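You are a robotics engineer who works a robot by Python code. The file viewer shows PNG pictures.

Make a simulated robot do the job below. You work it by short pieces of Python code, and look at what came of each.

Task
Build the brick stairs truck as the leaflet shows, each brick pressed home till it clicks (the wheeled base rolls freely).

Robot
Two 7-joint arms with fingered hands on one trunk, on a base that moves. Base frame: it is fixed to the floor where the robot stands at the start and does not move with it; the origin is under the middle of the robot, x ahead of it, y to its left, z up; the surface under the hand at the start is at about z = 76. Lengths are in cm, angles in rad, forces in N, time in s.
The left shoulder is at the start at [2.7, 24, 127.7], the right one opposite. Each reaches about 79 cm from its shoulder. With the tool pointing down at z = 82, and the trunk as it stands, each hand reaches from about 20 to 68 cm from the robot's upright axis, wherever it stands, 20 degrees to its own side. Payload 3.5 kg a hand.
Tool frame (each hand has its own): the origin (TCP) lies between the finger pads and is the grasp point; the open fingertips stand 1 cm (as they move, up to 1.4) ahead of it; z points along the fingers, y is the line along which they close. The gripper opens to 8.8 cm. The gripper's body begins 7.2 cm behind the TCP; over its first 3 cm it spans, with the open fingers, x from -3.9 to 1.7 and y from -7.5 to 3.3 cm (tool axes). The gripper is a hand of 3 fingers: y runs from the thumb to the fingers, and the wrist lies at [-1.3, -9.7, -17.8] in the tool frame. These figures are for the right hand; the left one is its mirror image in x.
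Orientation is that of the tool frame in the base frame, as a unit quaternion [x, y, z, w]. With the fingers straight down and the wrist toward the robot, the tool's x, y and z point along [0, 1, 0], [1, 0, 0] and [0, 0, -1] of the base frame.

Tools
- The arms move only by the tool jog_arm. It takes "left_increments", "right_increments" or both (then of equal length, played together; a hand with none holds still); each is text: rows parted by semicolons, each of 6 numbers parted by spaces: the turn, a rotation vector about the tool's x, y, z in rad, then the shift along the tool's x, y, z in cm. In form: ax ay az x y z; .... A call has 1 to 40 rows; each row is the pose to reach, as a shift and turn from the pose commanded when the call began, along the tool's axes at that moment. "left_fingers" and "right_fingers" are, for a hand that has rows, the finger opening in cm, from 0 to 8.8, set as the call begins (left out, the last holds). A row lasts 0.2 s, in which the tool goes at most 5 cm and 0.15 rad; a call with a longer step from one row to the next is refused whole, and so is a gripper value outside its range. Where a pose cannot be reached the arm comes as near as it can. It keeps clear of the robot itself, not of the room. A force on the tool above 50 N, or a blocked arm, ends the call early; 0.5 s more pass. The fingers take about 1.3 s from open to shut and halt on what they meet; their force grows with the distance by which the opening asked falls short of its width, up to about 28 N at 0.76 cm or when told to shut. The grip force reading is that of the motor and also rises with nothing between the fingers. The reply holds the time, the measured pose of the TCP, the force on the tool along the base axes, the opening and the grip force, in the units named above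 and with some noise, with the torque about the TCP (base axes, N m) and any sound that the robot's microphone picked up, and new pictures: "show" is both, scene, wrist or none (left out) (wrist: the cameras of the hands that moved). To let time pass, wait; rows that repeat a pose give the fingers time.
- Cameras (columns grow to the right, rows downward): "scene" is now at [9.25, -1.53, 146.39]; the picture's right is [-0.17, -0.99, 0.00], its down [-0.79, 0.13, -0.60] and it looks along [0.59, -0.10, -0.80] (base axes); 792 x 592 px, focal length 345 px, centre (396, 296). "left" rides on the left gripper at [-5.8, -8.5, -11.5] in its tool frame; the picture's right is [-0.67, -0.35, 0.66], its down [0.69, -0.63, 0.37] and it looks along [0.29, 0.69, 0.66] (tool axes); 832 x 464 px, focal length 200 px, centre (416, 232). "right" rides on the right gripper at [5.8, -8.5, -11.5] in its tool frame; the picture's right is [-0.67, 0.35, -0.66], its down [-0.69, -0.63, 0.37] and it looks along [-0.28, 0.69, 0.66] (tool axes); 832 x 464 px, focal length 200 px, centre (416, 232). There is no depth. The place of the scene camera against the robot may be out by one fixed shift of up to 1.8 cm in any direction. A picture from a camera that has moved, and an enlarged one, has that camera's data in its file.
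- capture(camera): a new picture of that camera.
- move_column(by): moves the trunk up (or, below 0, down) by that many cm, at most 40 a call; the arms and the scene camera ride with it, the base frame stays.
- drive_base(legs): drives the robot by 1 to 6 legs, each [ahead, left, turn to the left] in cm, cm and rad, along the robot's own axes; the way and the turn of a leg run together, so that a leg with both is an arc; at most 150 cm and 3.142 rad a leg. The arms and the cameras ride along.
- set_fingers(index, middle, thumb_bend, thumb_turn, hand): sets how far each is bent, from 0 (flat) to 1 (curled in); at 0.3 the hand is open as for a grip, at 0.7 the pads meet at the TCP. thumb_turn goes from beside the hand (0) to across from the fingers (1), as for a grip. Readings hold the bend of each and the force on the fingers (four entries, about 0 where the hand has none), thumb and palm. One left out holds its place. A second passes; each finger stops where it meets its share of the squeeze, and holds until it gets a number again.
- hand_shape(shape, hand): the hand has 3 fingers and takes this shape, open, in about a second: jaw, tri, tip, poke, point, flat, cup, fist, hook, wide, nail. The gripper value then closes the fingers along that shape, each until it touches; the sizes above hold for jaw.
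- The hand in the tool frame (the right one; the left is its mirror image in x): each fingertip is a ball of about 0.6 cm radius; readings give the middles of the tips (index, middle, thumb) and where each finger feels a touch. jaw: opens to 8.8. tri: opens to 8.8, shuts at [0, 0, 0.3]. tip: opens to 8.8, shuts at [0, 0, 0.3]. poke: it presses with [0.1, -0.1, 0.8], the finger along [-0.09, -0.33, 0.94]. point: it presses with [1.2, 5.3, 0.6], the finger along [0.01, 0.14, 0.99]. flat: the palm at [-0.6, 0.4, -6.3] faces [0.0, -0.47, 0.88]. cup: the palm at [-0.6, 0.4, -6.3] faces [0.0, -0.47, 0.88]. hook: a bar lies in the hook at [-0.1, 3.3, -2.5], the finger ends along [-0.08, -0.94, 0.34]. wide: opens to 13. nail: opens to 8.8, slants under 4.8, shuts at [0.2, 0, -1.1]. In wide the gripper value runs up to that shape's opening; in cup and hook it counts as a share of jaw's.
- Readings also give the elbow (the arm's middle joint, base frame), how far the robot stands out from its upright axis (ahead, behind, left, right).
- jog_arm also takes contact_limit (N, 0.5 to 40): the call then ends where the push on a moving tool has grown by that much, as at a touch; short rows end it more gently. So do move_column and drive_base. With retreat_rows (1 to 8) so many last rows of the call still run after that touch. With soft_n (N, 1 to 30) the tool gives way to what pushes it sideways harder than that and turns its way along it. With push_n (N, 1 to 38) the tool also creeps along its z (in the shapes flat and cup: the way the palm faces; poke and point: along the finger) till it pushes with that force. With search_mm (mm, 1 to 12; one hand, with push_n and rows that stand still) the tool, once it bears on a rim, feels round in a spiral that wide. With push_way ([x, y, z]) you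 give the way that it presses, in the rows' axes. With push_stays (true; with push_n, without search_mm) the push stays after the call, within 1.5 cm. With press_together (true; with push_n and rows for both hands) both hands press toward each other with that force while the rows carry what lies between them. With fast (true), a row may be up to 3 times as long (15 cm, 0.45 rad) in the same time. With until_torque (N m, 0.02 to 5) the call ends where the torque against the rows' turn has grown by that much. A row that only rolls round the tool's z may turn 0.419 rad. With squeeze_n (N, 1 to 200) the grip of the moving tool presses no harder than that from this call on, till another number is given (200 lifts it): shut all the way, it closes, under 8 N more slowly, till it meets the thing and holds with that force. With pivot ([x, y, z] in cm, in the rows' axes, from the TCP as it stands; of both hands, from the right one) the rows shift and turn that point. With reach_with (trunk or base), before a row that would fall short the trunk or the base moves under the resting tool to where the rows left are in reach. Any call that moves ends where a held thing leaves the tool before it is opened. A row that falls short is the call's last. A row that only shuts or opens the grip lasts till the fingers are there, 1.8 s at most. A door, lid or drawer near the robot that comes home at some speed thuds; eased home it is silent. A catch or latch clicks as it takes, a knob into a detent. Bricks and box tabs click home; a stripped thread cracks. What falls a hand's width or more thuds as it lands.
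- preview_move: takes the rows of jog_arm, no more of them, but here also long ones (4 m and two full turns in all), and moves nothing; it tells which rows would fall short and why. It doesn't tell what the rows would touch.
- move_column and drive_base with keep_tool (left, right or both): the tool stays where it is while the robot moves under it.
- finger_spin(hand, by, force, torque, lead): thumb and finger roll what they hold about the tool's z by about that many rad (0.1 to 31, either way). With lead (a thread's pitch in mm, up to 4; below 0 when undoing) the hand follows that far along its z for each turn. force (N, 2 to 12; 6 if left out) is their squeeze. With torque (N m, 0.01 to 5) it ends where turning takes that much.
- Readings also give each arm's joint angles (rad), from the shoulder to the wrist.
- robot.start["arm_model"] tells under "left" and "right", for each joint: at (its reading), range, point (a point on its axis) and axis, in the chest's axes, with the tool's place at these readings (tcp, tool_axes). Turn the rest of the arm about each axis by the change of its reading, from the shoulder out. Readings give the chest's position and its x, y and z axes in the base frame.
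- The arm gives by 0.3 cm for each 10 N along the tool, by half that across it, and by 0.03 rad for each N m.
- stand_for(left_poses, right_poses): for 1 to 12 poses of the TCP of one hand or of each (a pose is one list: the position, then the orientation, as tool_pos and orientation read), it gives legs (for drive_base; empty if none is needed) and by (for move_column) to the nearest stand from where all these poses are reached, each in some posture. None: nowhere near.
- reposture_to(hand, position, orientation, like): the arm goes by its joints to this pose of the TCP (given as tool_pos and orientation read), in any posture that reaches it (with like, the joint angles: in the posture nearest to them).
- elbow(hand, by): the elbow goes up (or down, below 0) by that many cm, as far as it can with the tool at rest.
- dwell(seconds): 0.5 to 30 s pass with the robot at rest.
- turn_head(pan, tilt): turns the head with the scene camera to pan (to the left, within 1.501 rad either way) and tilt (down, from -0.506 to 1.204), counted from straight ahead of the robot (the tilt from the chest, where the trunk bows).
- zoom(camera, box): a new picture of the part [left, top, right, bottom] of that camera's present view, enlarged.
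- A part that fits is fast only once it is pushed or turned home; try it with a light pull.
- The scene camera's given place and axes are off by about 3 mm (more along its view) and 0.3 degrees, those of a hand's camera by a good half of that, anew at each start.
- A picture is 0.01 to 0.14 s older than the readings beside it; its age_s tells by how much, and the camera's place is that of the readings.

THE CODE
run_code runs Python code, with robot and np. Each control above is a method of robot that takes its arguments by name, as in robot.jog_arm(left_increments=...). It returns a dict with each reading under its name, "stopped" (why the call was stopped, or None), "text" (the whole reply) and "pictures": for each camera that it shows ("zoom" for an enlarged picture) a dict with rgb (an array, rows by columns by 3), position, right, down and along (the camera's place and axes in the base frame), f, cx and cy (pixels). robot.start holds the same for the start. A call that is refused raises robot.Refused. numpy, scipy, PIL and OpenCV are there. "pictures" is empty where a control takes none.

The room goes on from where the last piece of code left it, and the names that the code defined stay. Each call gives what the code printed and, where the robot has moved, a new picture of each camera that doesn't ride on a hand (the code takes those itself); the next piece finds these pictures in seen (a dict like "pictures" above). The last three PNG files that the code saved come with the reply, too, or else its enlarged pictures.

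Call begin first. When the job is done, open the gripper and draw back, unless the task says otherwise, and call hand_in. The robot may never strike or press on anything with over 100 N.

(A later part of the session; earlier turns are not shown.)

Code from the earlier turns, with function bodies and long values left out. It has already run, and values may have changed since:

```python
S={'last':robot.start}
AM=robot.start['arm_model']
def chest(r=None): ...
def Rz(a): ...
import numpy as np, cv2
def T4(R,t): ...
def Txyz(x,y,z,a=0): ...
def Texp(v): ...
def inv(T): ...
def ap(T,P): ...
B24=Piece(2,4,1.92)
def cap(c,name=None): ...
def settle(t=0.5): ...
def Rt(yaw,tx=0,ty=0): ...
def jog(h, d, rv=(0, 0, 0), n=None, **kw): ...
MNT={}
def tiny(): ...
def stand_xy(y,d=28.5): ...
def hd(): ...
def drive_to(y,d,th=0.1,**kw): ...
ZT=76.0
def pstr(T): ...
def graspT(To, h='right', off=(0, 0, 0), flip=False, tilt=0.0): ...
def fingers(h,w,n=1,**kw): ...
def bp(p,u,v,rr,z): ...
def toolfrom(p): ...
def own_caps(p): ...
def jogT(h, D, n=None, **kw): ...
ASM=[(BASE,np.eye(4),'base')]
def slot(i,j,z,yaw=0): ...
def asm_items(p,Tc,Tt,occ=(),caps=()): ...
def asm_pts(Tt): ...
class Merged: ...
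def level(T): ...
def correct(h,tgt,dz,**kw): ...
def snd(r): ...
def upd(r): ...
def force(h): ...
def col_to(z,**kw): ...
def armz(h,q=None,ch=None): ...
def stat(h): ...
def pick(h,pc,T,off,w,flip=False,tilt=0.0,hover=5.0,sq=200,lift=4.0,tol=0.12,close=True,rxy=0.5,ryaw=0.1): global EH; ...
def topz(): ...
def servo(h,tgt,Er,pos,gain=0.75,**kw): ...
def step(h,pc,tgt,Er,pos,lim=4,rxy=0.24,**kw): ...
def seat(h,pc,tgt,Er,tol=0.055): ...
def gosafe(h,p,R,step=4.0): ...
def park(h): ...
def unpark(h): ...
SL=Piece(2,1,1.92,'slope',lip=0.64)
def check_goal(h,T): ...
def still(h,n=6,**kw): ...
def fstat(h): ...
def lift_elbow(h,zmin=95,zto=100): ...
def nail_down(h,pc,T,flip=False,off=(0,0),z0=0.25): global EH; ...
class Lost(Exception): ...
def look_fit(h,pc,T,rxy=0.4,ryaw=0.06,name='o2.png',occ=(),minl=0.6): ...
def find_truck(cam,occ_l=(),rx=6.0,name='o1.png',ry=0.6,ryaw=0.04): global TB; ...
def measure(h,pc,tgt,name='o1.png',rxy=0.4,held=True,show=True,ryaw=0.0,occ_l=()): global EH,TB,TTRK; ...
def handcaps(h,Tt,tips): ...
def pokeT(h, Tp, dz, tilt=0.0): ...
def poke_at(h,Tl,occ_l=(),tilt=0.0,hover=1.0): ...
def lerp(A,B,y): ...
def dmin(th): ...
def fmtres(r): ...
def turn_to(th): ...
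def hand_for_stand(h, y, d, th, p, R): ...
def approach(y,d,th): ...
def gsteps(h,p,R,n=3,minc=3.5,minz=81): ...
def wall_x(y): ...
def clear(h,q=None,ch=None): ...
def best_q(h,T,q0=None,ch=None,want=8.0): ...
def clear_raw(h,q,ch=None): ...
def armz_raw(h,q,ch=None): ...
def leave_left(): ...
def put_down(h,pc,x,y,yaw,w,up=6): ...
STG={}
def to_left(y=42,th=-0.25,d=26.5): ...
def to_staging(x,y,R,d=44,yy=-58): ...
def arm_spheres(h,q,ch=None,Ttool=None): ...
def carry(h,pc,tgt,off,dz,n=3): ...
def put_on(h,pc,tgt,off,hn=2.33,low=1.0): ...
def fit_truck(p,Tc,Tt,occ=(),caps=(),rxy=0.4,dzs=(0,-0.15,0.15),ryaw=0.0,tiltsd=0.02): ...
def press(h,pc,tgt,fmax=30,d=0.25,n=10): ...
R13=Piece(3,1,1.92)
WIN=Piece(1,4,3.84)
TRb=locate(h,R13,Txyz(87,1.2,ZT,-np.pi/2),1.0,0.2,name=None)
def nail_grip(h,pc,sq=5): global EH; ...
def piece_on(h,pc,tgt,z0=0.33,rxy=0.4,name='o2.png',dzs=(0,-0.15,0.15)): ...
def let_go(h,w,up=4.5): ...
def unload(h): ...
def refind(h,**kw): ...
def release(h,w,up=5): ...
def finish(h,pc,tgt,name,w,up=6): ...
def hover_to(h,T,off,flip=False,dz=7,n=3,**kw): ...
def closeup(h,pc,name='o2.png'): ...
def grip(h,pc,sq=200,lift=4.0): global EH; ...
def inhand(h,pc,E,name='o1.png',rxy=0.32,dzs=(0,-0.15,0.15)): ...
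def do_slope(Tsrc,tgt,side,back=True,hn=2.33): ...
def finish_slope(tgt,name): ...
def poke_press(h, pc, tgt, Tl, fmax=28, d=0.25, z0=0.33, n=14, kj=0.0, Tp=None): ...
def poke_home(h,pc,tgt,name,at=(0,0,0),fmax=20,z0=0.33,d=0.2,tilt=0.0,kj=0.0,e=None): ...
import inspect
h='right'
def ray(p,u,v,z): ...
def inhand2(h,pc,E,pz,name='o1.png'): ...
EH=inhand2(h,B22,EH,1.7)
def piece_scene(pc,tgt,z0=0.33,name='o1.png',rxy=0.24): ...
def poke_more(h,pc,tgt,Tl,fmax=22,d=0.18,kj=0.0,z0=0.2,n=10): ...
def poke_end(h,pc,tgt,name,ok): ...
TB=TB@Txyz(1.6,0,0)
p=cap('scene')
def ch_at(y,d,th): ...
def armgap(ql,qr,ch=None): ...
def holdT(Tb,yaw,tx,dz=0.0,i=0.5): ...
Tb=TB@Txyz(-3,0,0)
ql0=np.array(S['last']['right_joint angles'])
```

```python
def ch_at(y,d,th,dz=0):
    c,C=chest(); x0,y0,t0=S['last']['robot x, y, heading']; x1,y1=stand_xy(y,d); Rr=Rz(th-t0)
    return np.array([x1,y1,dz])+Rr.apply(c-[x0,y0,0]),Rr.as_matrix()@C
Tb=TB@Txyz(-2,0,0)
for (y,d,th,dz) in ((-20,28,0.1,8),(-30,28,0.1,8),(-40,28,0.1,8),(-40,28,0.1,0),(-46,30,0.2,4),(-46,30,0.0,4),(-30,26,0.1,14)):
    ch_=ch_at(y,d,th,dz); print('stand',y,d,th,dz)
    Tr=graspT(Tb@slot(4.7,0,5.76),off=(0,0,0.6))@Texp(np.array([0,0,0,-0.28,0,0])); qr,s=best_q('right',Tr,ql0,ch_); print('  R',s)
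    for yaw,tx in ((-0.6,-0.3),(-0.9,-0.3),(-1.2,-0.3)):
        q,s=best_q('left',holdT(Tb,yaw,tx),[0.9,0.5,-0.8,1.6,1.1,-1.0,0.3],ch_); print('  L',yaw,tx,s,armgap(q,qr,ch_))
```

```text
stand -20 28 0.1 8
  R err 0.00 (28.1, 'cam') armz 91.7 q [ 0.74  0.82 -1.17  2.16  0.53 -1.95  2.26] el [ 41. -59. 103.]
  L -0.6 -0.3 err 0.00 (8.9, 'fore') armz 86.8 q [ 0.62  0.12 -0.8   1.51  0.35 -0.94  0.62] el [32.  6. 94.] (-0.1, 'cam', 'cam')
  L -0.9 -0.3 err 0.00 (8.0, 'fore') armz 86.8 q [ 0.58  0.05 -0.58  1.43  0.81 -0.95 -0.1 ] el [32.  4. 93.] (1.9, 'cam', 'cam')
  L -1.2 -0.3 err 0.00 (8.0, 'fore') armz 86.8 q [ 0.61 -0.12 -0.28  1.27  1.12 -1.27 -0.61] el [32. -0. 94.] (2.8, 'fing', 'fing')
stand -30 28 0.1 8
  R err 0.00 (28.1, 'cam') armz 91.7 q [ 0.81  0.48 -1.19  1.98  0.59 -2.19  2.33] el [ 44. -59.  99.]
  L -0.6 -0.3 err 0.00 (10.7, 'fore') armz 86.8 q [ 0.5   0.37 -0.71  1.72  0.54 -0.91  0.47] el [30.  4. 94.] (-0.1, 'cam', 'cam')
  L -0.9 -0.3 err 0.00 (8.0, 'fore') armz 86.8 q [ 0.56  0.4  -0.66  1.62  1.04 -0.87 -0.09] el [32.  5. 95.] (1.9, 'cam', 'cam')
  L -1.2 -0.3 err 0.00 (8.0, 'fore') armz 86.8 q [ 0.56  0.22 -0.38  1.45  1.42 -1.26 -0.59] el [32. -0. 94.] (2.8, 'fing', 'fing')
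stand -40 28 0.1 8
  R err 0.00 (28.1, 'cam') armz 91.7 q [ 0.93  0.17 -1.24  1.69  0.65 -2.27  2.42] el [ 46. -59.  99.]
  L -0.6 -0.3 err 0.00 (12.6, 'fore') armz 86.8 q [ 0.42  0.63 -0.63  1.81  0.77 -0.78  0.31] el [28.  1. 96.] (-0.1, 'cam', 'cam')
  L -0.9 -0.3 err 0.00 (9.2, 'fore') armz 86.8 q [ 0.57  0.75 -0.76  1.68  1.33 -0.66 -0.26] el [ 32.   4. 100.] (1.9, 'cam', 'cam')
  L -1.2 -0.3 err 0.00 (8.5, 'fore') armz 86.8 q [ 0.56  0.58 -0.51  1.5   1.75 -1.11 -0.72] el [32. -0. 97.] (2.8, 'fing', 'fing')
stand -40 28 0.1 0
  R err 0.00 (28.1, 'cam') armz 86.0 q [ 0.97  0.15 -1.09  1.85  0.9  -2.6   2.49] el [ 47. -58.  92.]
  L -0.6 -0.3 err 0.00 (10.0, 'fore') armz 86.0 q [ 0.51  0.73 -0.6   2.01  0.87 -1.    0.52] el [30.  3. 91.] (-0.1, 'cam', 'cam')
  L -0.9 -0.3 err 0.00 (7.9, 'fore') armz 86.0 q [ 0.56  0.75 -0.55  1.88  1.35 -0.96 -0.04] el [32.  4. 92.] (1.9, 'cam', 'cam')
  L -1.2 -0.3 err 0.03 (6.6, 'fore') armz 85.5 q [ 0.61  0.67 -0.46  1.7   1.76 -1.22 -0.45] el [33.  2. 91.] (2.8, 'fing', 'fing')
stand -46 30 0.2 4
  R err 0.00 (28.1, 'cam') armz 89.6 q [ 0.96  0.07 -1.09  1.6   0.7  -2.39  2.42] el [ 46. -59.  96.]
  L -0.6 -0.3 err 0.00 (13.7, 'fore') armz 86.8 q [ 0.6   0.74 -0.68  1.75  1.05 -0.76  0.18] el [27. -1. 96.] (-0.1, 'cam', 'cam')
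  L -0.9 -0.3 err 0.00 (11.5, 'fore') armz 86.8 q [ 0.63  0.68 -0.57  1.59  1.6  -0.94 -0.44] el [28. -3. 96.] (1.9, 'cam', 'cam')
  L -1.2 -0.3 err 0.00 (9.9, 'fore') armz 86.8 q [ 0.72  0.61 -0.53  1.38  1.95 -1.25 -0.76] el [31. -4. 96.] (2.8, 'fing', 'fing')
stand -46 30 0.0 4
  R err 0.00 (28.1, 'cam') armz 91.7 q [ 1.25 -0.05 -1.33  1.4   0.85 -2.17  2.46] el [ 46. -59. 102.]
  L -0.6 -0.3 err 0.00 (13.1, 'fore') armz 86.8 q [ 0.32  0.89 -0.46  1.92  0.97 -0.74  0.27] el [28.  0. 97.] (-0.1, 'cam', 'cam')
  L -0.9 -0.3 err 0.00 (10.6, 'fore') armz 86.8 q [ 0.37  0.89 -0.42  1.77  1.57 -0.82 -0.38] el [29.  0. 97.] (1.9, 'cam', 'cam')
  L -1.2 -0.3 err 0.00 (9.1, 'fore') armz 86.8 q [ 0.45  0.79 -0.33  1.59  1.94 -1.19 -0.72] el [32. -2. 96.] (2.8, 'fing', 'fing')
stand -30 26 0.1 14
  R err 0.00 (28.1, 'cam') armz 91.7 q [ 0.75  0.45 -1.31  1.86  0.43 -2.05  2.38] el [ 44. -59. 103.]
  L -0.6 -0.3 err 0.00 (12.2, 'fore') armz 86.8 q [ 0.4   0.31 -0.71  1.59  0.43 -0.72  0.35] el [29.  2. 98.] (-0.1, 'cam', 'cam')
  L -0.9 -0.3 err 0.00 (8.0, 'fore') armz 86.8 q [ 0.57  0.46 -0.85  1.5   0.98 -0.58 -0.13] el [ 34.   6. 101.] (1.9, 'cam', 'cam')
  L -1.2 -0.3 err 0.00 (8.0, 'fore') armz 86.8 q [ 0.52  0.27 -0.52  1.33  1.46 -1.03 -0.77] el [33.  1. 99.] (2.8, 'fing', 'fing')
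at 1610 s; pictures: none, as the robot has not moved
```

```python
jog(h,[0,0,3]); upd(robot.hand_shape(shape='jaw',hand=h)); fingers(h,7.8,squeeze_n=200)
gsteps(h,[68,-22,92],Rt(0.0),2); lift_elbow(h,102,106)
print([ (k,v.shape if hasattr(v,'shape') else v) for k,v in vars(WIN).items()] if hasattr(WIN,'__dict__') else WIN)
for (y,d,th) in ((-12,33,0.1),(-10,26,0.1),(-7,25,0.1)):
    ch_=ch_at(y,d,th); print(y,d)
    for nm,T,off in (('b2',STG['b2'],(0,0,1.35)),('win',STG['win'],(0,0,3.2)),('r13b',TRb,(0,0,1.6)),('r13a',STG['r13a'],(0,0,1.6)),('top',TB@slot(6.5,1.5,3.84),(0,0,1.35))):
        print('  ',nm,best_q(h,graspT(T,h,off),None,ch_)[1])
tiny()
```

```text
right tcp [68.08, -21.9, 92.1] elbow [44.36, -48.16, 105.77] q [1.215, 0.853, -0.892, 1.759, 1.299, -1.777, 1.688] leaf (20.3, 'cam') armz 99.8
[('nx', 1), ('ny', 4), ('h', 3.84), ('kind', 'box'), ('a', 0.775), ('b', 3.1750000000000003), ('studs', [(0.0, -2.4000000000000004), (0.0, -0.8), (0.0, 0.8), (0.0, 2.4000000000000004)]), ('cyl', [(0.0, -2.4000000000000004, 0.46, 3.84, 4.25), (0.0, -0.8, 0.46, 3.84, 4.25), (0.0, 0.8, 0.46, 3.84, 4.25), (0.0, 2.4000000000000004, 0.46, 3.84, 4.25)]), ('V', (8, 3)), ('planes', (6, 4)), ('P', (464, 3)), ('T', (464, 3)), ('K', (464,))]
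-12 33
   b2 err 0.01 (15.3, 'wall-fing') armz 85.7 q [ 1.25  0.45 -1.08  0.94  0.95 -1.16  1.35] el [ 45. -36. 101.]
   win err 0.00 (13.4, 'fore') armz 87.5 q [ 1.35  0.26 -1.11  0.8   0.96 -1.23  1.43] el [ 46. -29. 103.]
   r13b err 11.30 (11.8, 'fore') armz 87.9 q [ 1.55 -0.02 -1.58  0.2   1.36 -0.74  1.16] el [ 43. -20. 105.]
   r13a err 1.45 (9.4, 'wall-fing') armz 86.1 q [ 1.41  0.26 -1.13  0.2   1.39 -0.73  0.46] el [ 46. -29. 104.]
   top err 0.00 (32.1, 'wall-fing') armz 92.8 q [ 0.81  1.25 -0.84  2.02  1.09 -1.46  1.69] el [ 34. -59. 106.]
-10 26
   b2 err 0.01 (15.3, 'wall-fing') armz 85.7 q [ 1.09  0.63 -1.06  1.42  0.91 -1.4   1.6 ] el [ 50. -41.  99.]
   win err 0.00 (13.4, 'fore') armz 87.5 q [ 1.2   0.45 -1.1   1.33  0.94 -1.53  1.72] el [ 52. -34. 100.]
   r13b err 5.25 (6.7, 'wall-fing') armz 86.8 q [ 1.54 -0.05 -1.52  0.2   1.33 -0.84  1.19] el [ 49. -17. 105.]
   r13a err 0.01 (8.2, 'wall-fing') armz 85.9 q [ 1.17  0.61 -1.02  1.03  1.03 -1.04  1.03] el [ 51. -39. 101.]
   top err 0.00 (32.1, 'wall-fing') armz 92.8 q [ 0.7   1.45 -0.87  2.27  1.02 -1.4   1.84] el [ 37. -60. 110.]
-7 25
   b2 err 0.01 (15.3, 'wall-fing') armz 85.7 q [ 1.04  0.72 -1.04  1.5   0.91 -1.38  1.58] el [ 50. -40.  99.]
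   win err 0.00 (13.4, 'fore') armz 87.5 q [ 1.15  0.54 -1.08  1.44  0.94 -1.55  1.73] el [ 52. -34.  99.]
   r13b err 3.42 (5.4, 'wall-fing') armz 86.5 q [ 1.51 -0.02 -1.43  0.2   1.27 -0.85  1.14] el [ 51. -15. 105.]
   r13a err 0.01 (8.2, 'wall-fing') armz 85.9 q [ 1.12  0.69 -1.    1.12  1.04 -1.03  1.01] el [ 51. -39. 101.]
   top err 0.00 (32.1, 'wall-fing') armz 92.8 q [ 0.69  1.58 -0.92  2.28  0.97 -1.23  1.81] el [ 36. -58. 113.]
at 1614 s; pictures: scene, none.png
```

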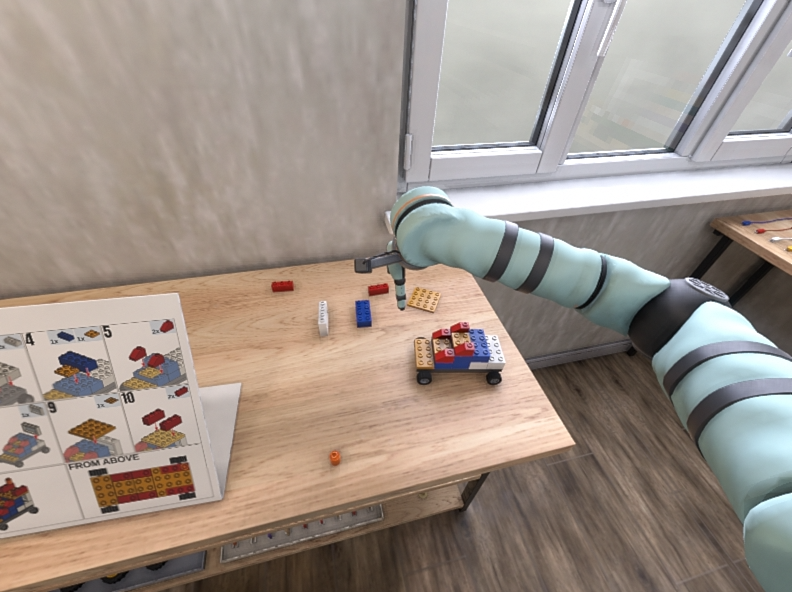

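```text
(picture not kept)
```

```python
hover_to(h,STG['b2'],(-0.1,0,1.35),dz=8)
pick(h,B24,STG['b2'],(-0.1,0,1.35),7.8,rxy=0.8)
tgtS=slot(4.5,0,3.84); ASM.append((SL,tgtS,'slope45near'))   # in the picture model only; its click is still owed
tgt=slot(6.5,1.5,3.84)
ok,Er=put_on(h,B24,tgt,(0.45,0),hn=2.33); fstat(h); closeup(h,B24)
```

```text
right tcp [76.52, -16.4, 85.4] elbow [46.58, -38.26, 103.05] q [1.292, 0.522, -0.956, 1.15, 1.051, -1.445, 1.419] leaf (15.4, 'wall-fing') armz 94.0
right tcp [76.51, -16.41, 82.11] elbow [46.22, -37.95, 102.11] q [1.255, 0.49, -0.977, 1.094, 0.986, -1.356, 1.388] leaf (15.4, 'wall-fing') armz 90.7
right [76.60 -16.37 75.88 yaw -1.586] inl 0.90 in tool [0.004 0.029 6.175]
right [76.48 -16.45 75.85 yaw -1.586] inl 0.91 in tool [-0.326  0.056  3.76 ]
right [76.60 -16.34 75.89 yaw -1.587] inl 0.95 in tool [-0.079 -0.083  1.361]
right tcp [76.67, -16.38, 77.24] elbow [45.4, -36.23, 100.29] q [1.218, 0.422, -1.007, 0.962, 0.899, -1.215, 1.34] leaf (15.3, 'wall-fing') armz 85.9
F [0.55, -0.25, 0.45]
grip 6.39 [14.6, 12.0, 0.1, 0.0, 25.7, 0.1] [[0.52, 3.55, 0.61], [-0.88, 3.65, 0.32], [-0.04, -3.42, 0.23]] [-0.1, 0.79, 0.94]
[13.6, 12.9, 0.0, 0.1, 26.0, 0.1]
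in hand [-0.001 -0.015  0.025] [-0.126  0.135  1.39 ] inl 0.95
right tcp [61.05, -36.64, 89.3] elbow [34.32, -59.82, 108.04] q [0.846, 1.316, -0.742, 2.105, 1.26, -1.548, 1.676] leaf (32.7, 'wall-fing') armz 97.9
err [ 0.497 -0.123  4.936 -0.008 -0.006 -0.002] inl 0.93/0.79 truck [62.00 -33.04 78.50 yaw -1.696] hand [-0.112  0.159  1.37 ]
F [ 0.27 -0.27 -0.05] err [ 0.477 -0.12   2.856 -0.002 -0.009 -0.002] inl 0.92/0.81 truck [61.95 -33.10 78.47 yaw -1.695] hand [-0.109  0.138  1.352]
F [0.   0.09 0.03] err [ 0.397  0.059  1.121 -0.     0.     0.005] inl 0.92/0.81 truck [61.74 -33.20 78.45 yaw -1.696] hand [-0.134  0.15   1.371]
F [-0.47  0.03 -0.18] err [ 0.042 -0.057  0.518  0.002 -0.     0.009] inl 0.95/0.80 truck [61.81 -33.14 78.49 yaw -1.694] hand [-0.156  0.152  1.383]
F [-0.37 -0.12  0.03] err [-0.023 -0.028  0.453 -0.002 -0.009 -0.004] inl 0.95/0.81 truck [61.85 -33.02 78.49 yaw -1.695] hand [-0.129  0.15   1.405]
F [ 0.31 -0.28  2.68] err [ 0.026  0.007  0.34   0.005 -0.013 -0.001] inl 0.91/0.81 truck [61.93 -33.11 78.45 yaw -1.696] hand [-0.165  0.161  1.387]
seated True
[61.38, -36.12, 84.72] w 5.58 F [0.76, 0.13, 2.96] ff [12.4, 13.0, 0.1, 0.0, 24.0, 0.1] tips [[0.53, 3.66, 0.68], [-0.88, 3.65, 0.32], [0.05, -3.35, 0.36]] touch [[0.56, 3.31, -0.42], [-0.83, 3.32, 0.3], [0.0, -2.98, 0.39]]
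at 1638 s; pictures: scene, o1.png, o2.png
```

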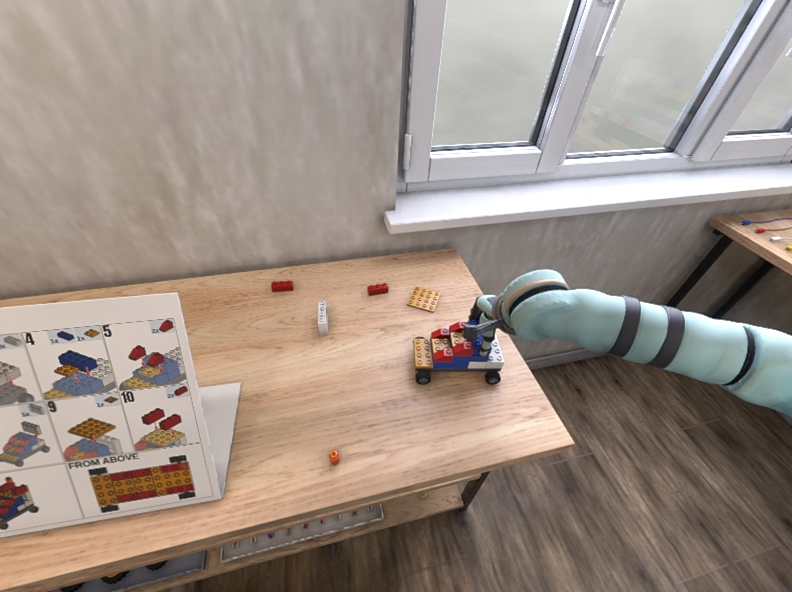

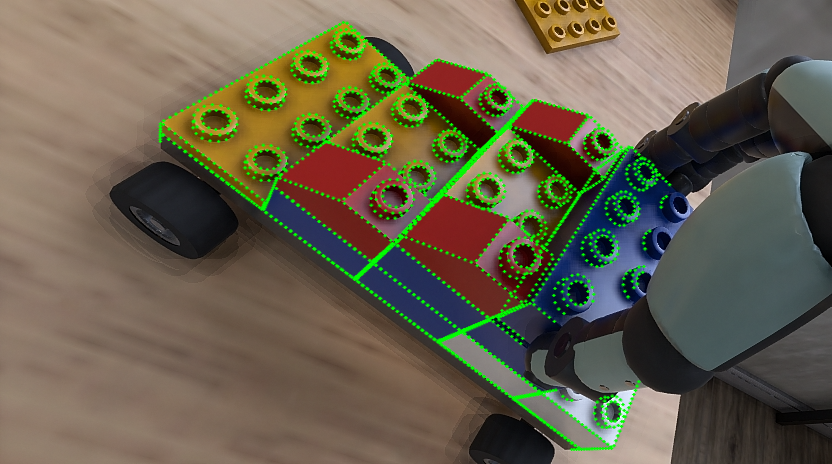

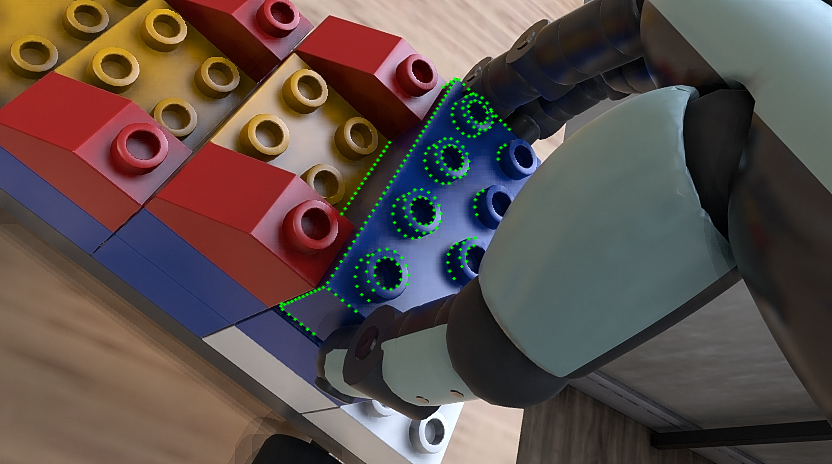

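```python
ok,Er=press(h,B24,tgt,fmax=30,d=0.25,n=10); fstat(h)
if ok:
    unload(h); d=-TB[:3,0]*3.0; jog(h,d,n=6,contact_limit=4); TB=TB@Txyz(-3,0,0); print(force(h)); finish(h,B24,tgt,'blue67top',7.8)
```

```text
F [ 1.42 -0.35  5.21] err [ 0.014  0.008  0.321  0.005 -0.008 -0.   ] inl 0.93/0.80 truck [61.93 -33.08 78.46 yaw -1.696] hand [-0.154  0.161  1.372]
F [-1.07 -0.03  9.17] err [ 0.016  0.01   0.3    0.005 -0.011 -0.   ] inl 0.93/0.81 truck [61.71 -33.08 78.41 yaw -1.696] hand [-0.157  0.151  1.347]
F [ 0.81 -0.09 12.41] err [ 0.043  0.016  0.292  0.007 -0.024 -0.001] inl 0.93/0.82 truck [61.93 -33.14 78.57 yaw -1.695] hand [-0.185  0.17   1.324]
F [ 2.43 -0.37 17.34] err [ 0.024  0.017  0.233  0.012 -0.03   0.001] inl 0.94/0.81 truck [61.94 -33.07 78.64 yaw -1.695] hand [-0.204  0.193  1.288]
   >> 1643.6 heard: click
F [ 1.86 -0.19 18.67] err [-0.014 -0.054  0.057  0.001  0.    -0.001] inl 0.86/0.81 truck [61.83 -33.26 78.60 yaw -1.695] hand [-0.14   0.12   1.218]
CLICKED
[61.37, -36.14, 84.22] w 5.61 F [1.59, -0.04, 18.31] ff [17.2, 11.6, 0.0, 0.0, 24.4, 0.0] tips [[0.52, 3.63, 0.52], [-0.88, 3.65, 0.32], [-0.05, -3.28, 0.34]] touch [[0.46, 3.42, -0.27], [-0.9, 3.29, 0.27], [-0.15, -2.99, 0.29]]
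[-0.04 -0.02 -1.12]
released 7.86 [-0.27, 0.12, -0.2] [0.0, 0.1, 0.0, 0.1, 0.0, 0.0]
truck [62.29 -30.10 78.49 yaw -1.697] inl 0.78 [ 0.001 -0.002  0.   ]
at 1656 s; pictures: scene, o1.png
```

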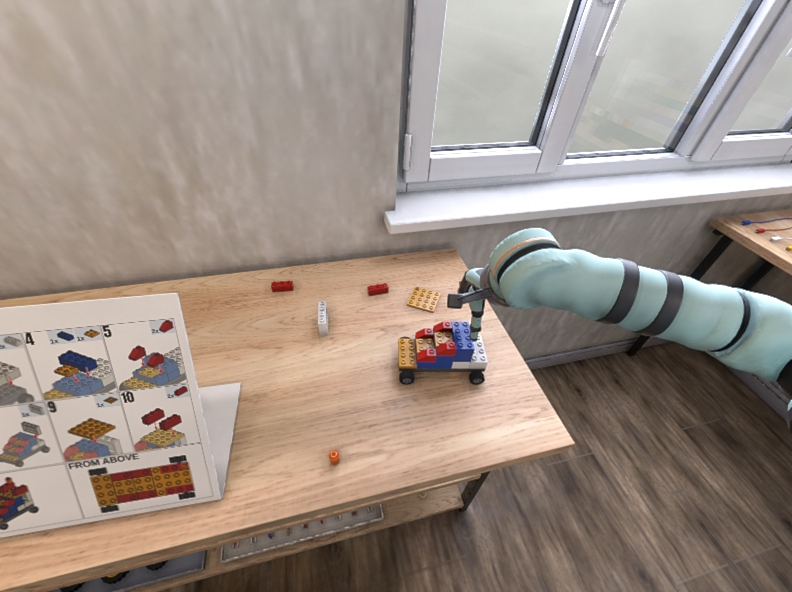

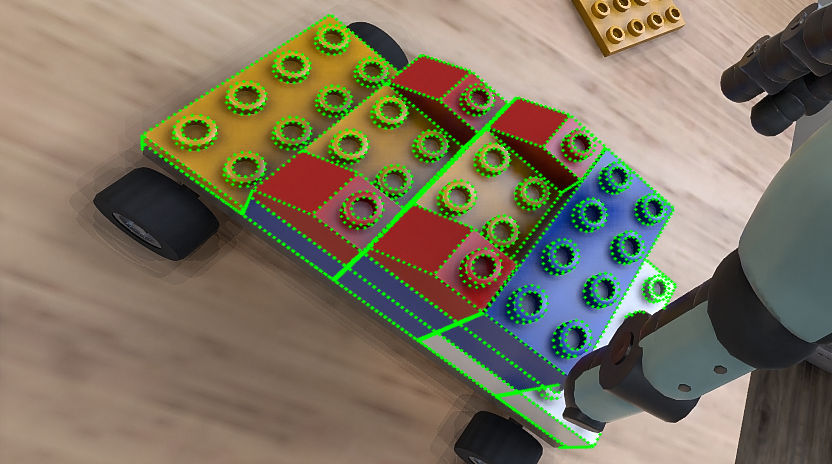

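```python
jog(h,[0,0,3])
for (y,d,th,dz) in ((0,26,0.25,0),(4,27,0.3,0),(4,27,0.3,-4),(-2,25,0.3,0)):
    ch_=ch_at(y,d,th,dz); print(y,d,th,dz)
    for nm,T,off in (('r13b',TRb,(0,0,1.6)),('r13a',STG['r13a'],(0,0,1.6)),('put',Txyz(72,-24,ZT,-1.6),(0,0,1.6)),('put2',Txyz(53,-36,ZT,-1.6),(0,0,1.6))):
        print('  ',nm,best_q(h,graspT(T,h,off),[1.3,0.6,-1.1,1.2,1.0,-1.2,1.3],ch_)[1])
for (y,d,th,dz) in ((-26,28,0.1,6),):
    ch_=ch_at(y,d,th,dz); print('two-arm',y,d,th,dz)
    ql,s=best_q('left',holdT(TB,-1.1,-0.3),[0.6,0.2,-0.5,1.5,1.1,-1.0,-0.3],ch_); print('L',s)
    for (x,yy) in ((72,-24),(75,-24),(73,-31),(73,-38),(80,-30.5),(52,-38),(52,-31),(50,-24)):
        q,s=best_q(h,graspT(Txyz(x,yy,ZT,-1.6),h,(0,0,1.6)),[1.0,0.6,-1.1,1.6,0.9,-1.6,1.8],ch_); print('  ',x,yy,s,armgap(ql,q,ch_))
tiny()
```

```text
0 26 0.25 0
   r13b err 0.20 (3.0, 'wall-fing') armz 85.9 q [ 1.32  0.4  -1.1   0.62  1.01 -1.04  1.23] el [ 55. -16. 103.]
   r13a err 0.01 (8.3, 'wall-fing') armz 85.9 q [ 0.99  1.05 -1.03  1.25  1.16 -0.87  0.96] el [ 51. -37. 104.]
   put err 0.00 (20.6, 'wall-fing') armz 86.0 q [ 0.8   1.37 -1.08  1.85  0.88 -1.04  1.65] el [ 45. -44. 108.]
   put2 err 0.00 (34.2, 'cam') armz 86.0 q [ 0.7   1.93 -1.62  2.32 -0.01 -0.76  2.36] el [ 35. -49. 120.]
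4 27 0.3 0
   r13b err 0.20 (3.0, 'wall-fing') armz 85.9 q [ 1.24  0.59 -1.07  0.78  1.04 -1.05  1.23] el [ 55. -16. 103.]
   r13a err 0.01 (8.3, 'wall-fing') armz 85.9 q [ 0.88  1.13 -0.9   1.19  1.25 -0.82  0.78] el [ 49. -34. 104.]
   put err 0.00 (20.6, 'wall-fing') armz 86.0 q [ 0.74  1.5  -1.1   1.8   0.88 -0.84  1.58] el [ 44. -41. 110.]
   put2 err 0.00 (33.6, 'upper') armz 86.0 q [ 0.79  2.01 -1.8   2.2  -0.27 -0.59  2.54] el [ 35. -44. 122.]
4 27 0.3 -4
   r13b err 0.20 (3.0, 'wall-fing') armz 85.9 q [ 1.27  0.66 -1.05  0.9   1.09 -1.17  1.27] el [ 55. -17. 100.]
   r13a err 0.01 (8.3, 'wall-fing') armz 85.9 q [ 0.87  1.17 -0.8   1.27  1.29 -0.95  0.79] el [ 49. -35. 101.]
   put err 0.00 (20.6, 'wall-fing') armz 86.0 q [ 0.76  1.58 -1.05  1.87  1.   -0.89  1.53] el [ 43. -42. 109.]
   put2 err 0.00 (31.8, 'upper') armz 86.0 q [ 1.05  2.16 -1.96  2.27 -0.09 -0.48  2.26] el [ 31. -44. 120.]
-2 25 0.3 0
   r13b err 0.20 (3.0, 'wall-fing') armz 85.9 q [ 1.27  0.49 -1.1   0.81  0.99 -1.14  1.39] el [ 57. -19. 102.]
   r13a err 0.01 (8.3, 'wall-fing') armz 85.9 q [ 0.9   1.11 -0.96  1.38  1.09 -0.93  1.09] el [ 52. -39. 104.]
   put err 0.00 (20.6, 'wall-fing') armz 86.0 q [ 0.76  1.42 -1.09  1.94  0.84 -1.09  1.78] el [ 48. -46. 109.]
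   put2 err 0.00 (34.2, 'cam') armz 86.0 q [ 0.67  1.95 -1.68  2.4  -0.06 -0.88  2.49] el [ 39. -50. 121.]
two-arm -26 28 0.1 6
L err 0.00 (8.0, 'fore') armz 85.9 q [ 0.53  0.08 -0.32  1.51  1.2  -1.3  -0.44] el [31. -0. 91.]
   72 -24 err 0.00 (20.6, 'wall-fing') armz 86.0 q [ 1.08  0.38 -1.16  1.27  0.76 -1.43  1.78] el [ 49. -50. 102.] (-4.6, 'hand', 'cam')
   75 -24 err 0.00 (17.6, 'wall-fing') armz 86.0 q [ 1.13  0.34 -1.15  1.1   0.77 -1.31  1.68] el [ 50. -48. 103.] (-1.7, 'hand', 'cam')
   73 -31 err 0.00 (20.2, 'wall-fing') armz 86.0 q [ 1.02  0.56 -1.13  1.39  0.77 -1.36  1.71] el [ 48. -56. 102.] (-2.2, 'fing', 'cam')
   73 -38 err 0.00 (20.8, 'wall-fing') armz 86.0 q [ 0.94  0.74 -1.09  1.5   0.77 -1.27  1.63] el [ 47. -61. 103.] (2.5, 'fing', 'cam')
   80 -30.5 err 0.00 (13.2, 'wall-fing') armz 86.0 q [ 1.15  0.42 -1.13  0.97  0.82 -1.11  1.46] el [ 50. -50. 104.] (3.3, 'fing', 'cam')
   52 -38 err 0.00 (36.3, 'cam') armz 86.0 q [ 0.58  0.86 -1.17  2.22  0.6  -1.8   2.12] el [ 38. -67.  99.] (11.7, 'fing', 'fing')
   52 -31 err 0.00 (29.4, 'cam') armz 86.0 q [ 0.64  0.62 -1.19  2.1   0.66 -1.99  2.18] el [ 40. -61.  96.] (6.9, 'fing', 'fing')
   50 -24 err 0.00 (22.9, 'cam') armz 86.0 q [ 0.68  0.38 -1.24  1.97  0.7  -2.15  2.29] el [ 40. -54.  94.] (4.2, 'cam', 'hand')
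at 1657 s; pictures: scene, none.png
```

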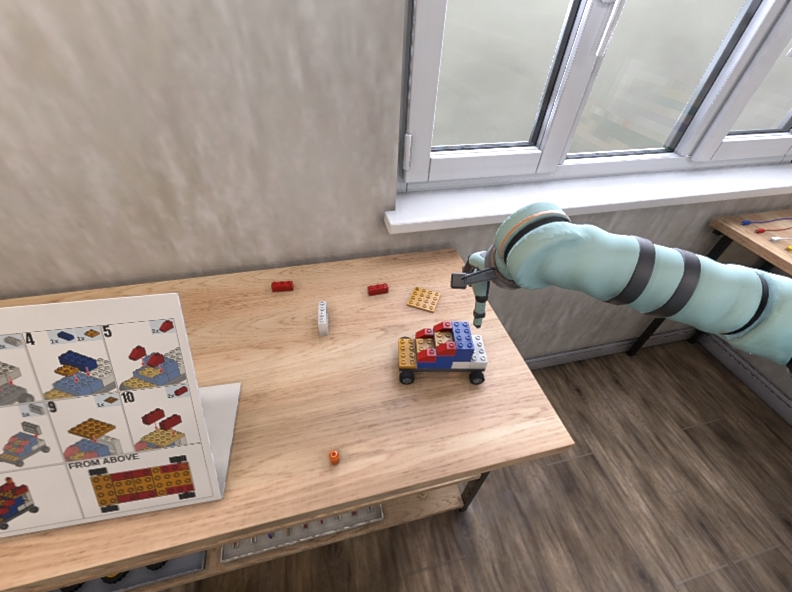

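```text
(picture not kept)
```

```python
fingers(h,3.2,squeeze_n=200)
gsteps(h,[64,-38,93],Rt(-0.1),1); lift_elbow(h,104,108)
drive_to(-1,25.5,0.28); stat(h); stat('left')
gsteps(h,[80,-6,88],Rt(0.0),2); lift_elbow(h,101,105)
hover_to(h,TRb,(-0.15,0,1.6),dz=6,n=2,minc=2.0); settle()
cap(h,'w.png'); TRb=look_fit(h,R13,TRb,1.2,0.15)[0]
```

```text
right tcp [63.96, -38.12, 92.93] elbow [35.01, -60.3, 109.53] q [0.922, 1.328, -0.698, 2.007, 1.37, -1.56, 1.557] leaf (30.1, 'wall-fing') armz 101.5
at [13.93, -1.31, 0.281] edge 25.7 None
right tcp [73.81, -16.18, 92.84] elbow [49.14, -42.85, 109.14] q [0.92, 1.33, -0.698, 2.007, 1.368, -1.56, 1.557] leaf (16.9, 'cam') armz 101.6
left tcp [9.63, 45.28, 63.13] elbow [-15.79, 29.73, 101.87] q [-0.969, 0.583, 0.086, 1.939, 0.211, -0.276, 0.759] leaf (29.0, 'fing') armz 200.0
right tcp [79.96, -5.93, 88.04] elbow [55.09, -31.84, 103.96] q [1.114, 0.894, -0.853, 1.602, 1.185, -1.658, 1.635] leaf (11.1, 'wall-fing') armz 96.6
right tcp [87.72, 1.58, 83.4] elbow [56.78, -19.57, 103.45] q [1.293, 0.517, -0.916, 0.902, 0.998, -1.325, 1.339] leaf (2.7, 'wall-fing') armz 92.0
right [87.23 1.39 76.02 yaw -1.570] inl 0.94 in tool [-0.172 -0.518  7.573]
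at 1666 s; pictures: scene, w.png, o2.png
```

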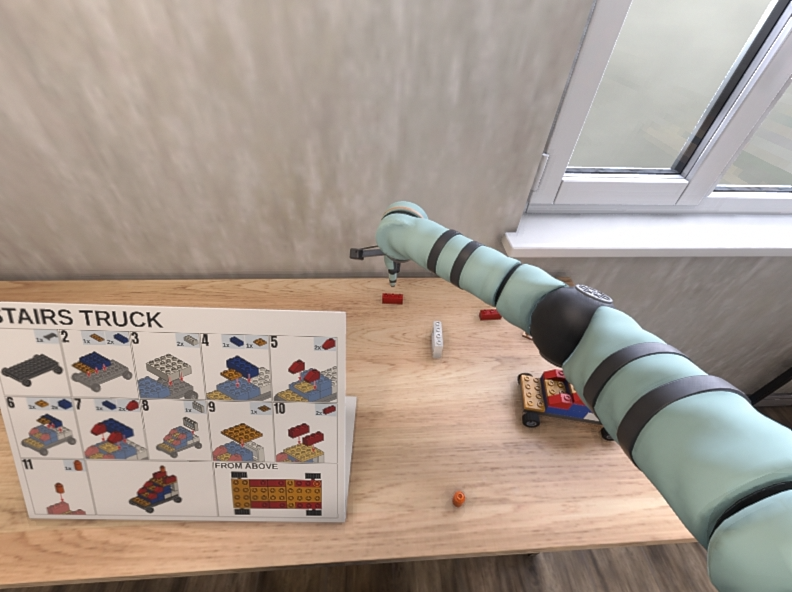

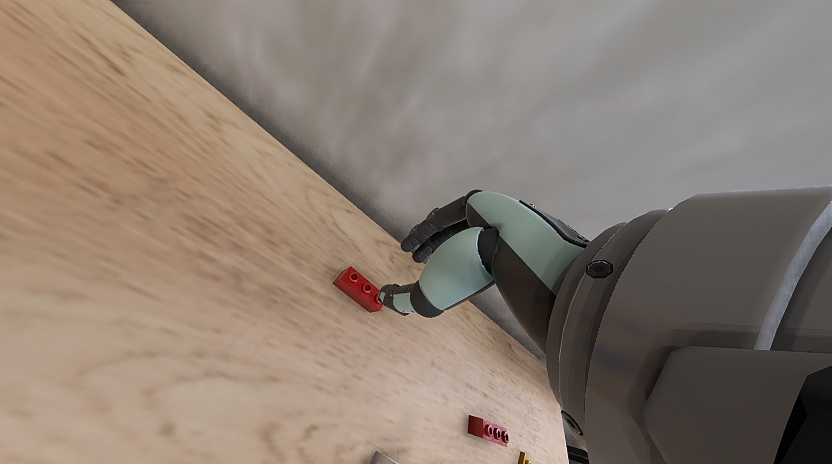

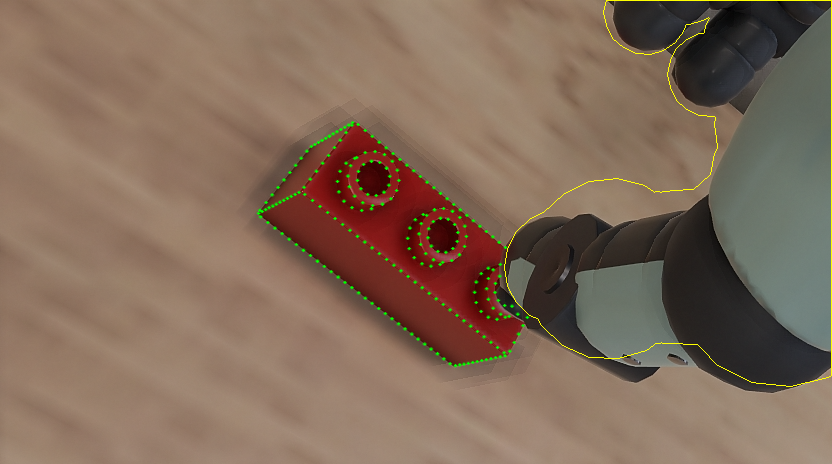

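```python
TRb=pick(h,R13,TRb,(-0.1,0,1.5),3.2,hover=4.5,sq=12)
jog(h,[-2,-1,4]); gsteps(h,[74,-14,92],Rt(0.05),3,minc=2); lift_elbow(h,104,108)
drive_to(-16,32,0.1); stat(h); EH=inhand(h,R13,EH)
gsteps(h,[50,-34,90],Rt(0.0),3); lift_elbow(h,102,105); check_goal(h,Txyz(49.5,-34,ZT,-1.6)@inv(EH))
```

```text
right tcp [87.06, 1.48, 82.23] elbow [56.36, -19.5, 102.87] q [1.267, 0.517, -0.923, 0.925, 0.976, -1.314, 1.36] leaf (3.3, 'wall-fing') armz 90.7
right [87.20 1.33 75.95 yaw -1.571] inl 0.95 in tool [-0.15   0.072  6.276]
right [87.13 1.43 76.00 yaw -1.575] inl 0.95 in tool [-0.094 -0.074  3.572]
right [87.30 1.31 75.93 yaw -1.574] inl 0.96 in tool [-0.021  0.066  1.535]
right tcp [87.05, 1.36, 77.51] elbow [55.57, -18.02, 100.79] q [1.234, 0.449, -0.948, 0.789, 0.899, -1.169, 1.318] leaf (3.3, 'wall-fing') armz 86.1
F [-0.26, 0.11, 0.28]
grip 1.02 [9.1, 3.2, 0.0, 0.0, 12.3, 0.1] [[0.4, 0.85, 0.4], [-0.96, 1.1, 0.34], [-0.17, -1.42, 0.15]] [0.23, 0.3, 0.24]
[9.1, 3.2, 0.0, 0.0, 12.3, 0.0]
in hand [ 0.013 -0.025 -0.047] [-0.139 -0.197  1.52 ] inl 0.99
right tcp [73.87, -13.98, 92.41] elbow [50.54, -40.96, 107.48] q [0.958, 1.241, -0.721, 1.99, 1.347, -1.662, 1.651] leaf (14.6, 'cam') armz 100.9
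at [8.52, -15.95, 0.095] edge 32.5 None
right tcp [65.64, -39.33, 92.28] elbow [37.69, -61.92, 107.99] q [0.96, 1.241, -0.721, 1.988, 1.351, -1.66, 1.641] leaf (28.5, 'wall-fing') armz 100.9
in hand [ 0.027 -0.015 -0.068] [-0.14  -0.189  1.582] inl 0.95
right tcp [55.2, -35.69, 90.87] elbow [35.39, -63.59, 107.99] q [0.862, 1.328, -0.756, 2.395, 1.326, -1.768, 1.929] leaf (34.8, 'cam') armz 99.5
Traceback (most recent call last):
  File "code180", line 4, in <module>
    gsteps(h,[50,-34,90],Rt(0.0),3); lift_elbow(h,102,105); check_goal(h,Txyz(49.5,-34,ZT,-1.6)@inv(EH))
    ~~~~~~^^^^^^^^^^^^^^^^^^^^^^^^^
  File "code83", line 14, in gsteps
    if e>0.15 or clear(h,q)[0]<minc or armz(h,q)<minz: stat(h); raise Lost('step unsafe: ik %.2f clear %s armz %s'%(e,clear(h,q),armz(h,q)))
                                                                ^^^^^^^^^^^^^^^^^^^^^^^^^^^^^^^^^^^^^^^^^^^^^^^^^^^^^^^^^^^^^^^^^^^^^^^^^^^^
Lost: step unsafe: ik 0.99 clear (34.3, 'cam') armz 93.4
at 1681 s; pictures: scene, o2.png, o1.png
```

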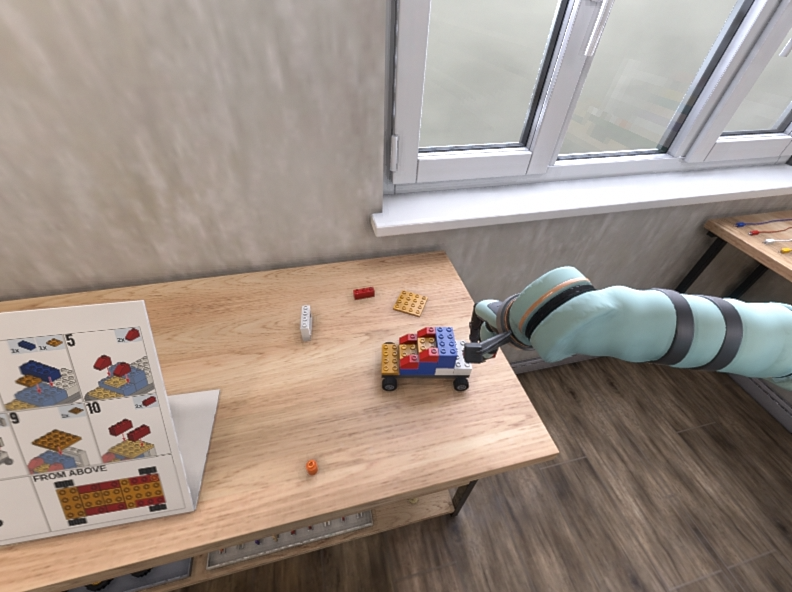

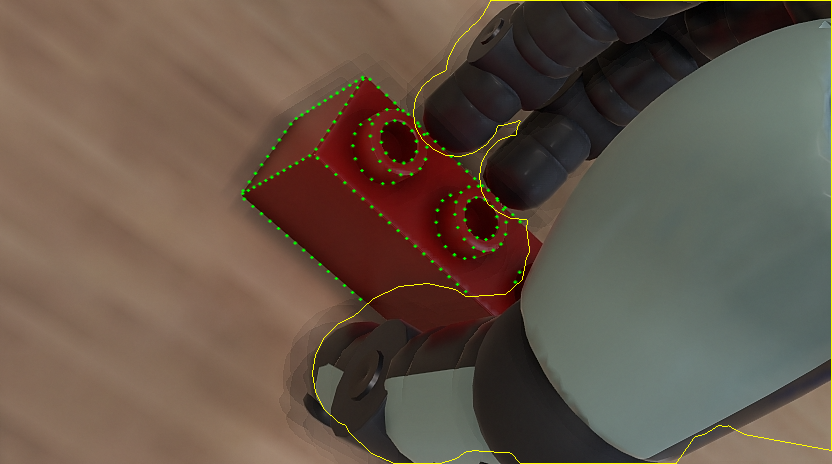

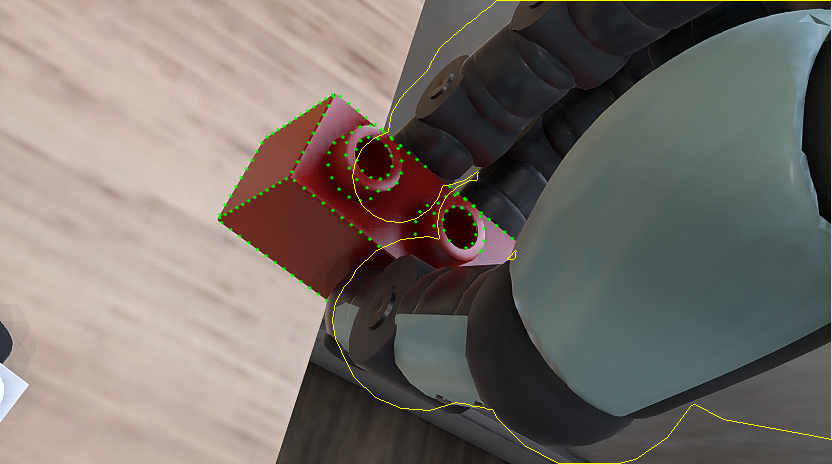

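```python
drive_to(-16,36.5,hd()); stat(h)
gsteps(h,[50,-34,85],Rt(0.05),2); lift_elbow(h,100,103)
if check_goal(h,Txyz(49.5,-34,ZT,-1.57)@inv(EH)):
    TRb=put_down(h,R13,49.5,-34,-1.57,2.8,up=9); lift_elbow(h,102,105)
```

```text
at [4.89, -15.59, 0.097] edge 36.1 None
right tcp [50.97, -35.96, 90.78] elbow [31.44, -63.62, 108.4] q [0.864, 1.326, -0.756, 2.393, 1.328, -1.768, 1.927] leaf (36.0, 'cam') armz 99.6
right tcp [50.01, -34.07, 84.9] elbow [30.7, -62.97, 104.09] q [0.745, 1.216, -0.836, 2.361, 1.077, -1.667, 1.826] leaf (34.4, 'cam') armz 93.4
goal: ik err 0.00 (32.5, 'cam') armz 85.8 [ 0.61  1.08 -0.93  2.24  0.78 -1.64  1.94] every row is in reach
right tcp [49.5, -33.72, 78.56] elbow [29.59, -61.62, 99.15] q [0.627, 1.091, -0.922, 2.271, 0.82, -1.669, 1.951] leaf (32.5, 'cam') armz 86.9
down True [ 0.28 -0.01  0.07] [ 49.237 -33.704  75.943]
right [49.27 -33.94 75.96 yaw -1.564] inl 0.92 in tool [-0.292 -0.418 10.404]
at 1693 s; pictures: scene, o2.png
```

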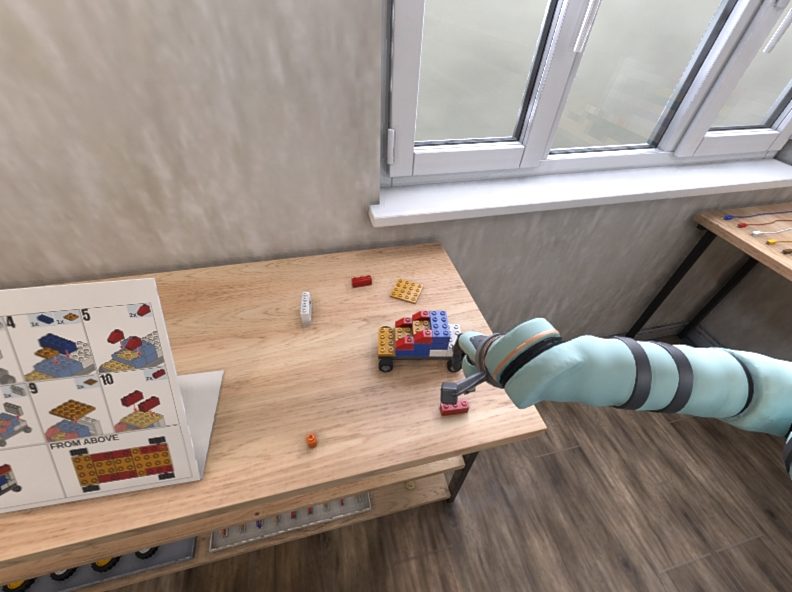

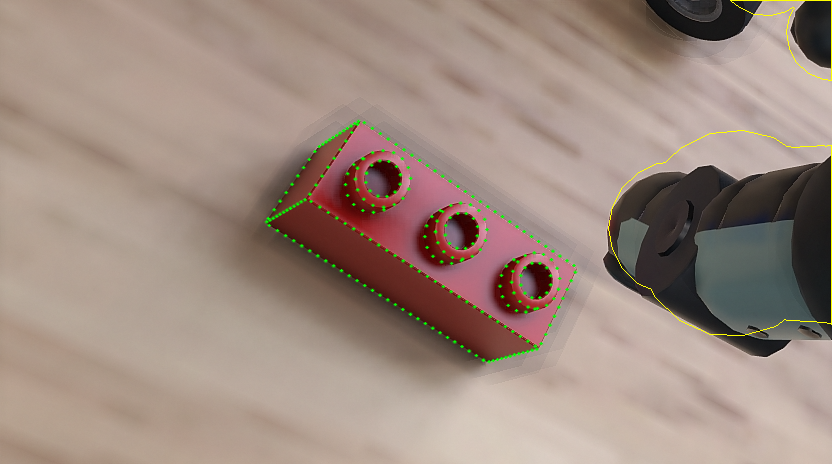

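```python
gsteps(h,[54,-28,91],Rt(0.1),1); gsteps(h,[66,-22,92],Rt(0.1),2); lift_elbow(h,104,107)
drive_to(-14,27,0.1); stat(h)
hover_to(h,STG['r13a'],(-0.1,0,1.5),dz=7,n=2); settle()
TRa=pick(h,R13,STG['r13a'],(-0.1,0,1.5),3.2,hover=4.5,sq=12,rxy=1.0)
gsteps(h,[78,-20,91],Rt(0.1),2); gsteps(h,[68,-20,92],Rt(0.1),2); lift_elbow(h,104,107)
drive_to(-15,35,0.1); stat(h); EH=inhand(h,R13,EH)
gsteps(h,[53,-22,89],Rt(0.05),1); gsteps(h,[49.5,-26.5,84.5],Rt(0.05),2); lift_elbow(h,100,103)
if check_goal(h,Txyz(49.5,-26.5,ZT,-1.57)@inv(EH)):
    TRa=put_down(h,R13,49.5,-26.5,-1.57,2.8,up=8); lift_elbow(h,101,104)
```

```text
right tcp [54.21, -28.07, 91.42] elbow [36.97, -57.33, 104.17] q [1.002, 1.026, -0.792, 2.232, 1.354, -1.915, 1.85] leaf (29.1, 'cam') armz 99.2
right tcp [65.98, -21.88, 91.94] elbow [42.22, -48.6, 103.75] q [1.208, 0.731, -0.829, 1.67, 1.255, -1.772, 1.552] leaf (21.2, 'cam') armz 98.1
right tcp [65.95, -21.85, 91.91] elbow [42.91, -49.54, 107.57] q [1.325, 0.819, -1.019, 1.679, 1.297, -1.634, 1.606] leaf (21.3, 'cam') armz 100.5
at [13.45, -14.35, 0.101] edge 27.4 None
right tcp [75.08, -20.2, 91.89] elbow [51.98, -47.72, 107.51] q [1.325, 0.819, -1.018, 1.682, 1.297, -1.637, 1.607] leaf (17.4, 'wall-fing') armz 100.4
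right tcp [84.42, -20.36, 84.12] elbow [52.72, -41.54, 104.29] q [1.311, 0.585, -1.025, 1.075, 1.129, -1.213, 1.131] leaf (8.0, 'wall-fing') armz 92.7
right tcp [83.79, -20.33, 81.82] elbow [52.61, -41.59, 103.1] q [1.274, 0.571, -1.037, 1.073, 1.082, -1.176, 1.143] leaf (8.6, 'wall-fing') armz 90.3
right [83.85 -20.58 75.91 yaw -1.436] inl 0.94 in tool [-0.203 -0.072  5.925]
right [83.71 -20.62 75.95 yaw -1.441] inl 0.96 in tool [-0.188  0.003  3.73 ]
right [83.80 -20.57 75.91 yaw -1.440] inl 0.97 in tool [-0.069  0.014  1.486]
right tcp [83.9, -20.53, 77.27] elbow [51.74, -40.15, 101.09] q [1.232, 0.508, -1.054, 0.956, 1.023, -1.061, 1.086] leaf (8.6, 'wall-fing') armz 85.9
F [0.29, -0.41, 0.06]
grip 0.91 [8.7, 3.7, 0.1, 0.0, 12.4, 0.0] [[0.63, 1.02, 0.47], [-0.9, 1.1, 0.26], [-0.01, -1.26, 0.26]] [0.41, 0.29, 0.33]
[9.1, 3.2, 0.0, 0.0, 12.2, 0.0]
in hand [ 0.008 -0.005 -0.05 ] [-0.056 -0.104  1.471] inl 0.93
right tcp [78.03, -19.85, 90.98] elbow [52.38, -45.72, 106.6] q [1.321, 0.745, -0.984, 1.511, 1.258, -1.566, 1.471] leaf (14.2, 'wall-fing') armz 99.6
right tcp [68.15, -19.89, 92.02] elbow [51.13, -49.62, 107.61] q [1.293, 0.887, -1.035, 1.97, 1.351, -1.805, 1.861] leaf (19.3, 'cam') armz 100.6
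at [6.84, -14.87, 0.1] edge 34.1 None
right tcp [60.92, -20.6, 91.97] elbow [43.82, -50.54, 107.19] q [1.293, 0.885, -1.035, 1.967, 1.353, -1.803, 1.857] leaf (20.3, 'cam') armz 100.6
in hand [ 0.002 -0.    -0.132] [-0.166 -0.151  1.466] inl 0.96
right tcp [53.07, -21.73, 89.09] elbow [42.88, -52.49, 106.2] q [1.223, 0.935, -1.126, 2.26, 1.333, -1.977, 2.203] leaf (22.7, 'cam') armz 97.7
right tcp [49.33, -26.54, 84.53] elbow [38.61, -57.05, 104.04] q [1.035, 1.063, -1.171, 2.402, 1.126, -1.895, 2.19] leaf (27.6, 'cam') armz 93.0
goal: ik err 0.00 (24.3, 'cam') armz 85.8 [ 0.92  0.92 -1.25  2.23  0.95 -1.95  2.37] every row is in reach
right tcp [49.62, -26.5, 77.98] elbow [37.98, -55.28, 99.67] q [0.929, 0.935, -1.253, 2.255, 0.976, -1.958, 2.379] leaf (24.7, 'cam') armz 86.5
down True [ 0.26  0.62 -0.17] [ 49.338 -26.714  75.934]
right [49.29 -26.63 75.90 yaw -1.626] inl 0.92 in tool [-0.476 -0.26   9.406]
at 1725 s; pictures: scene, o1.png, o2.png
```

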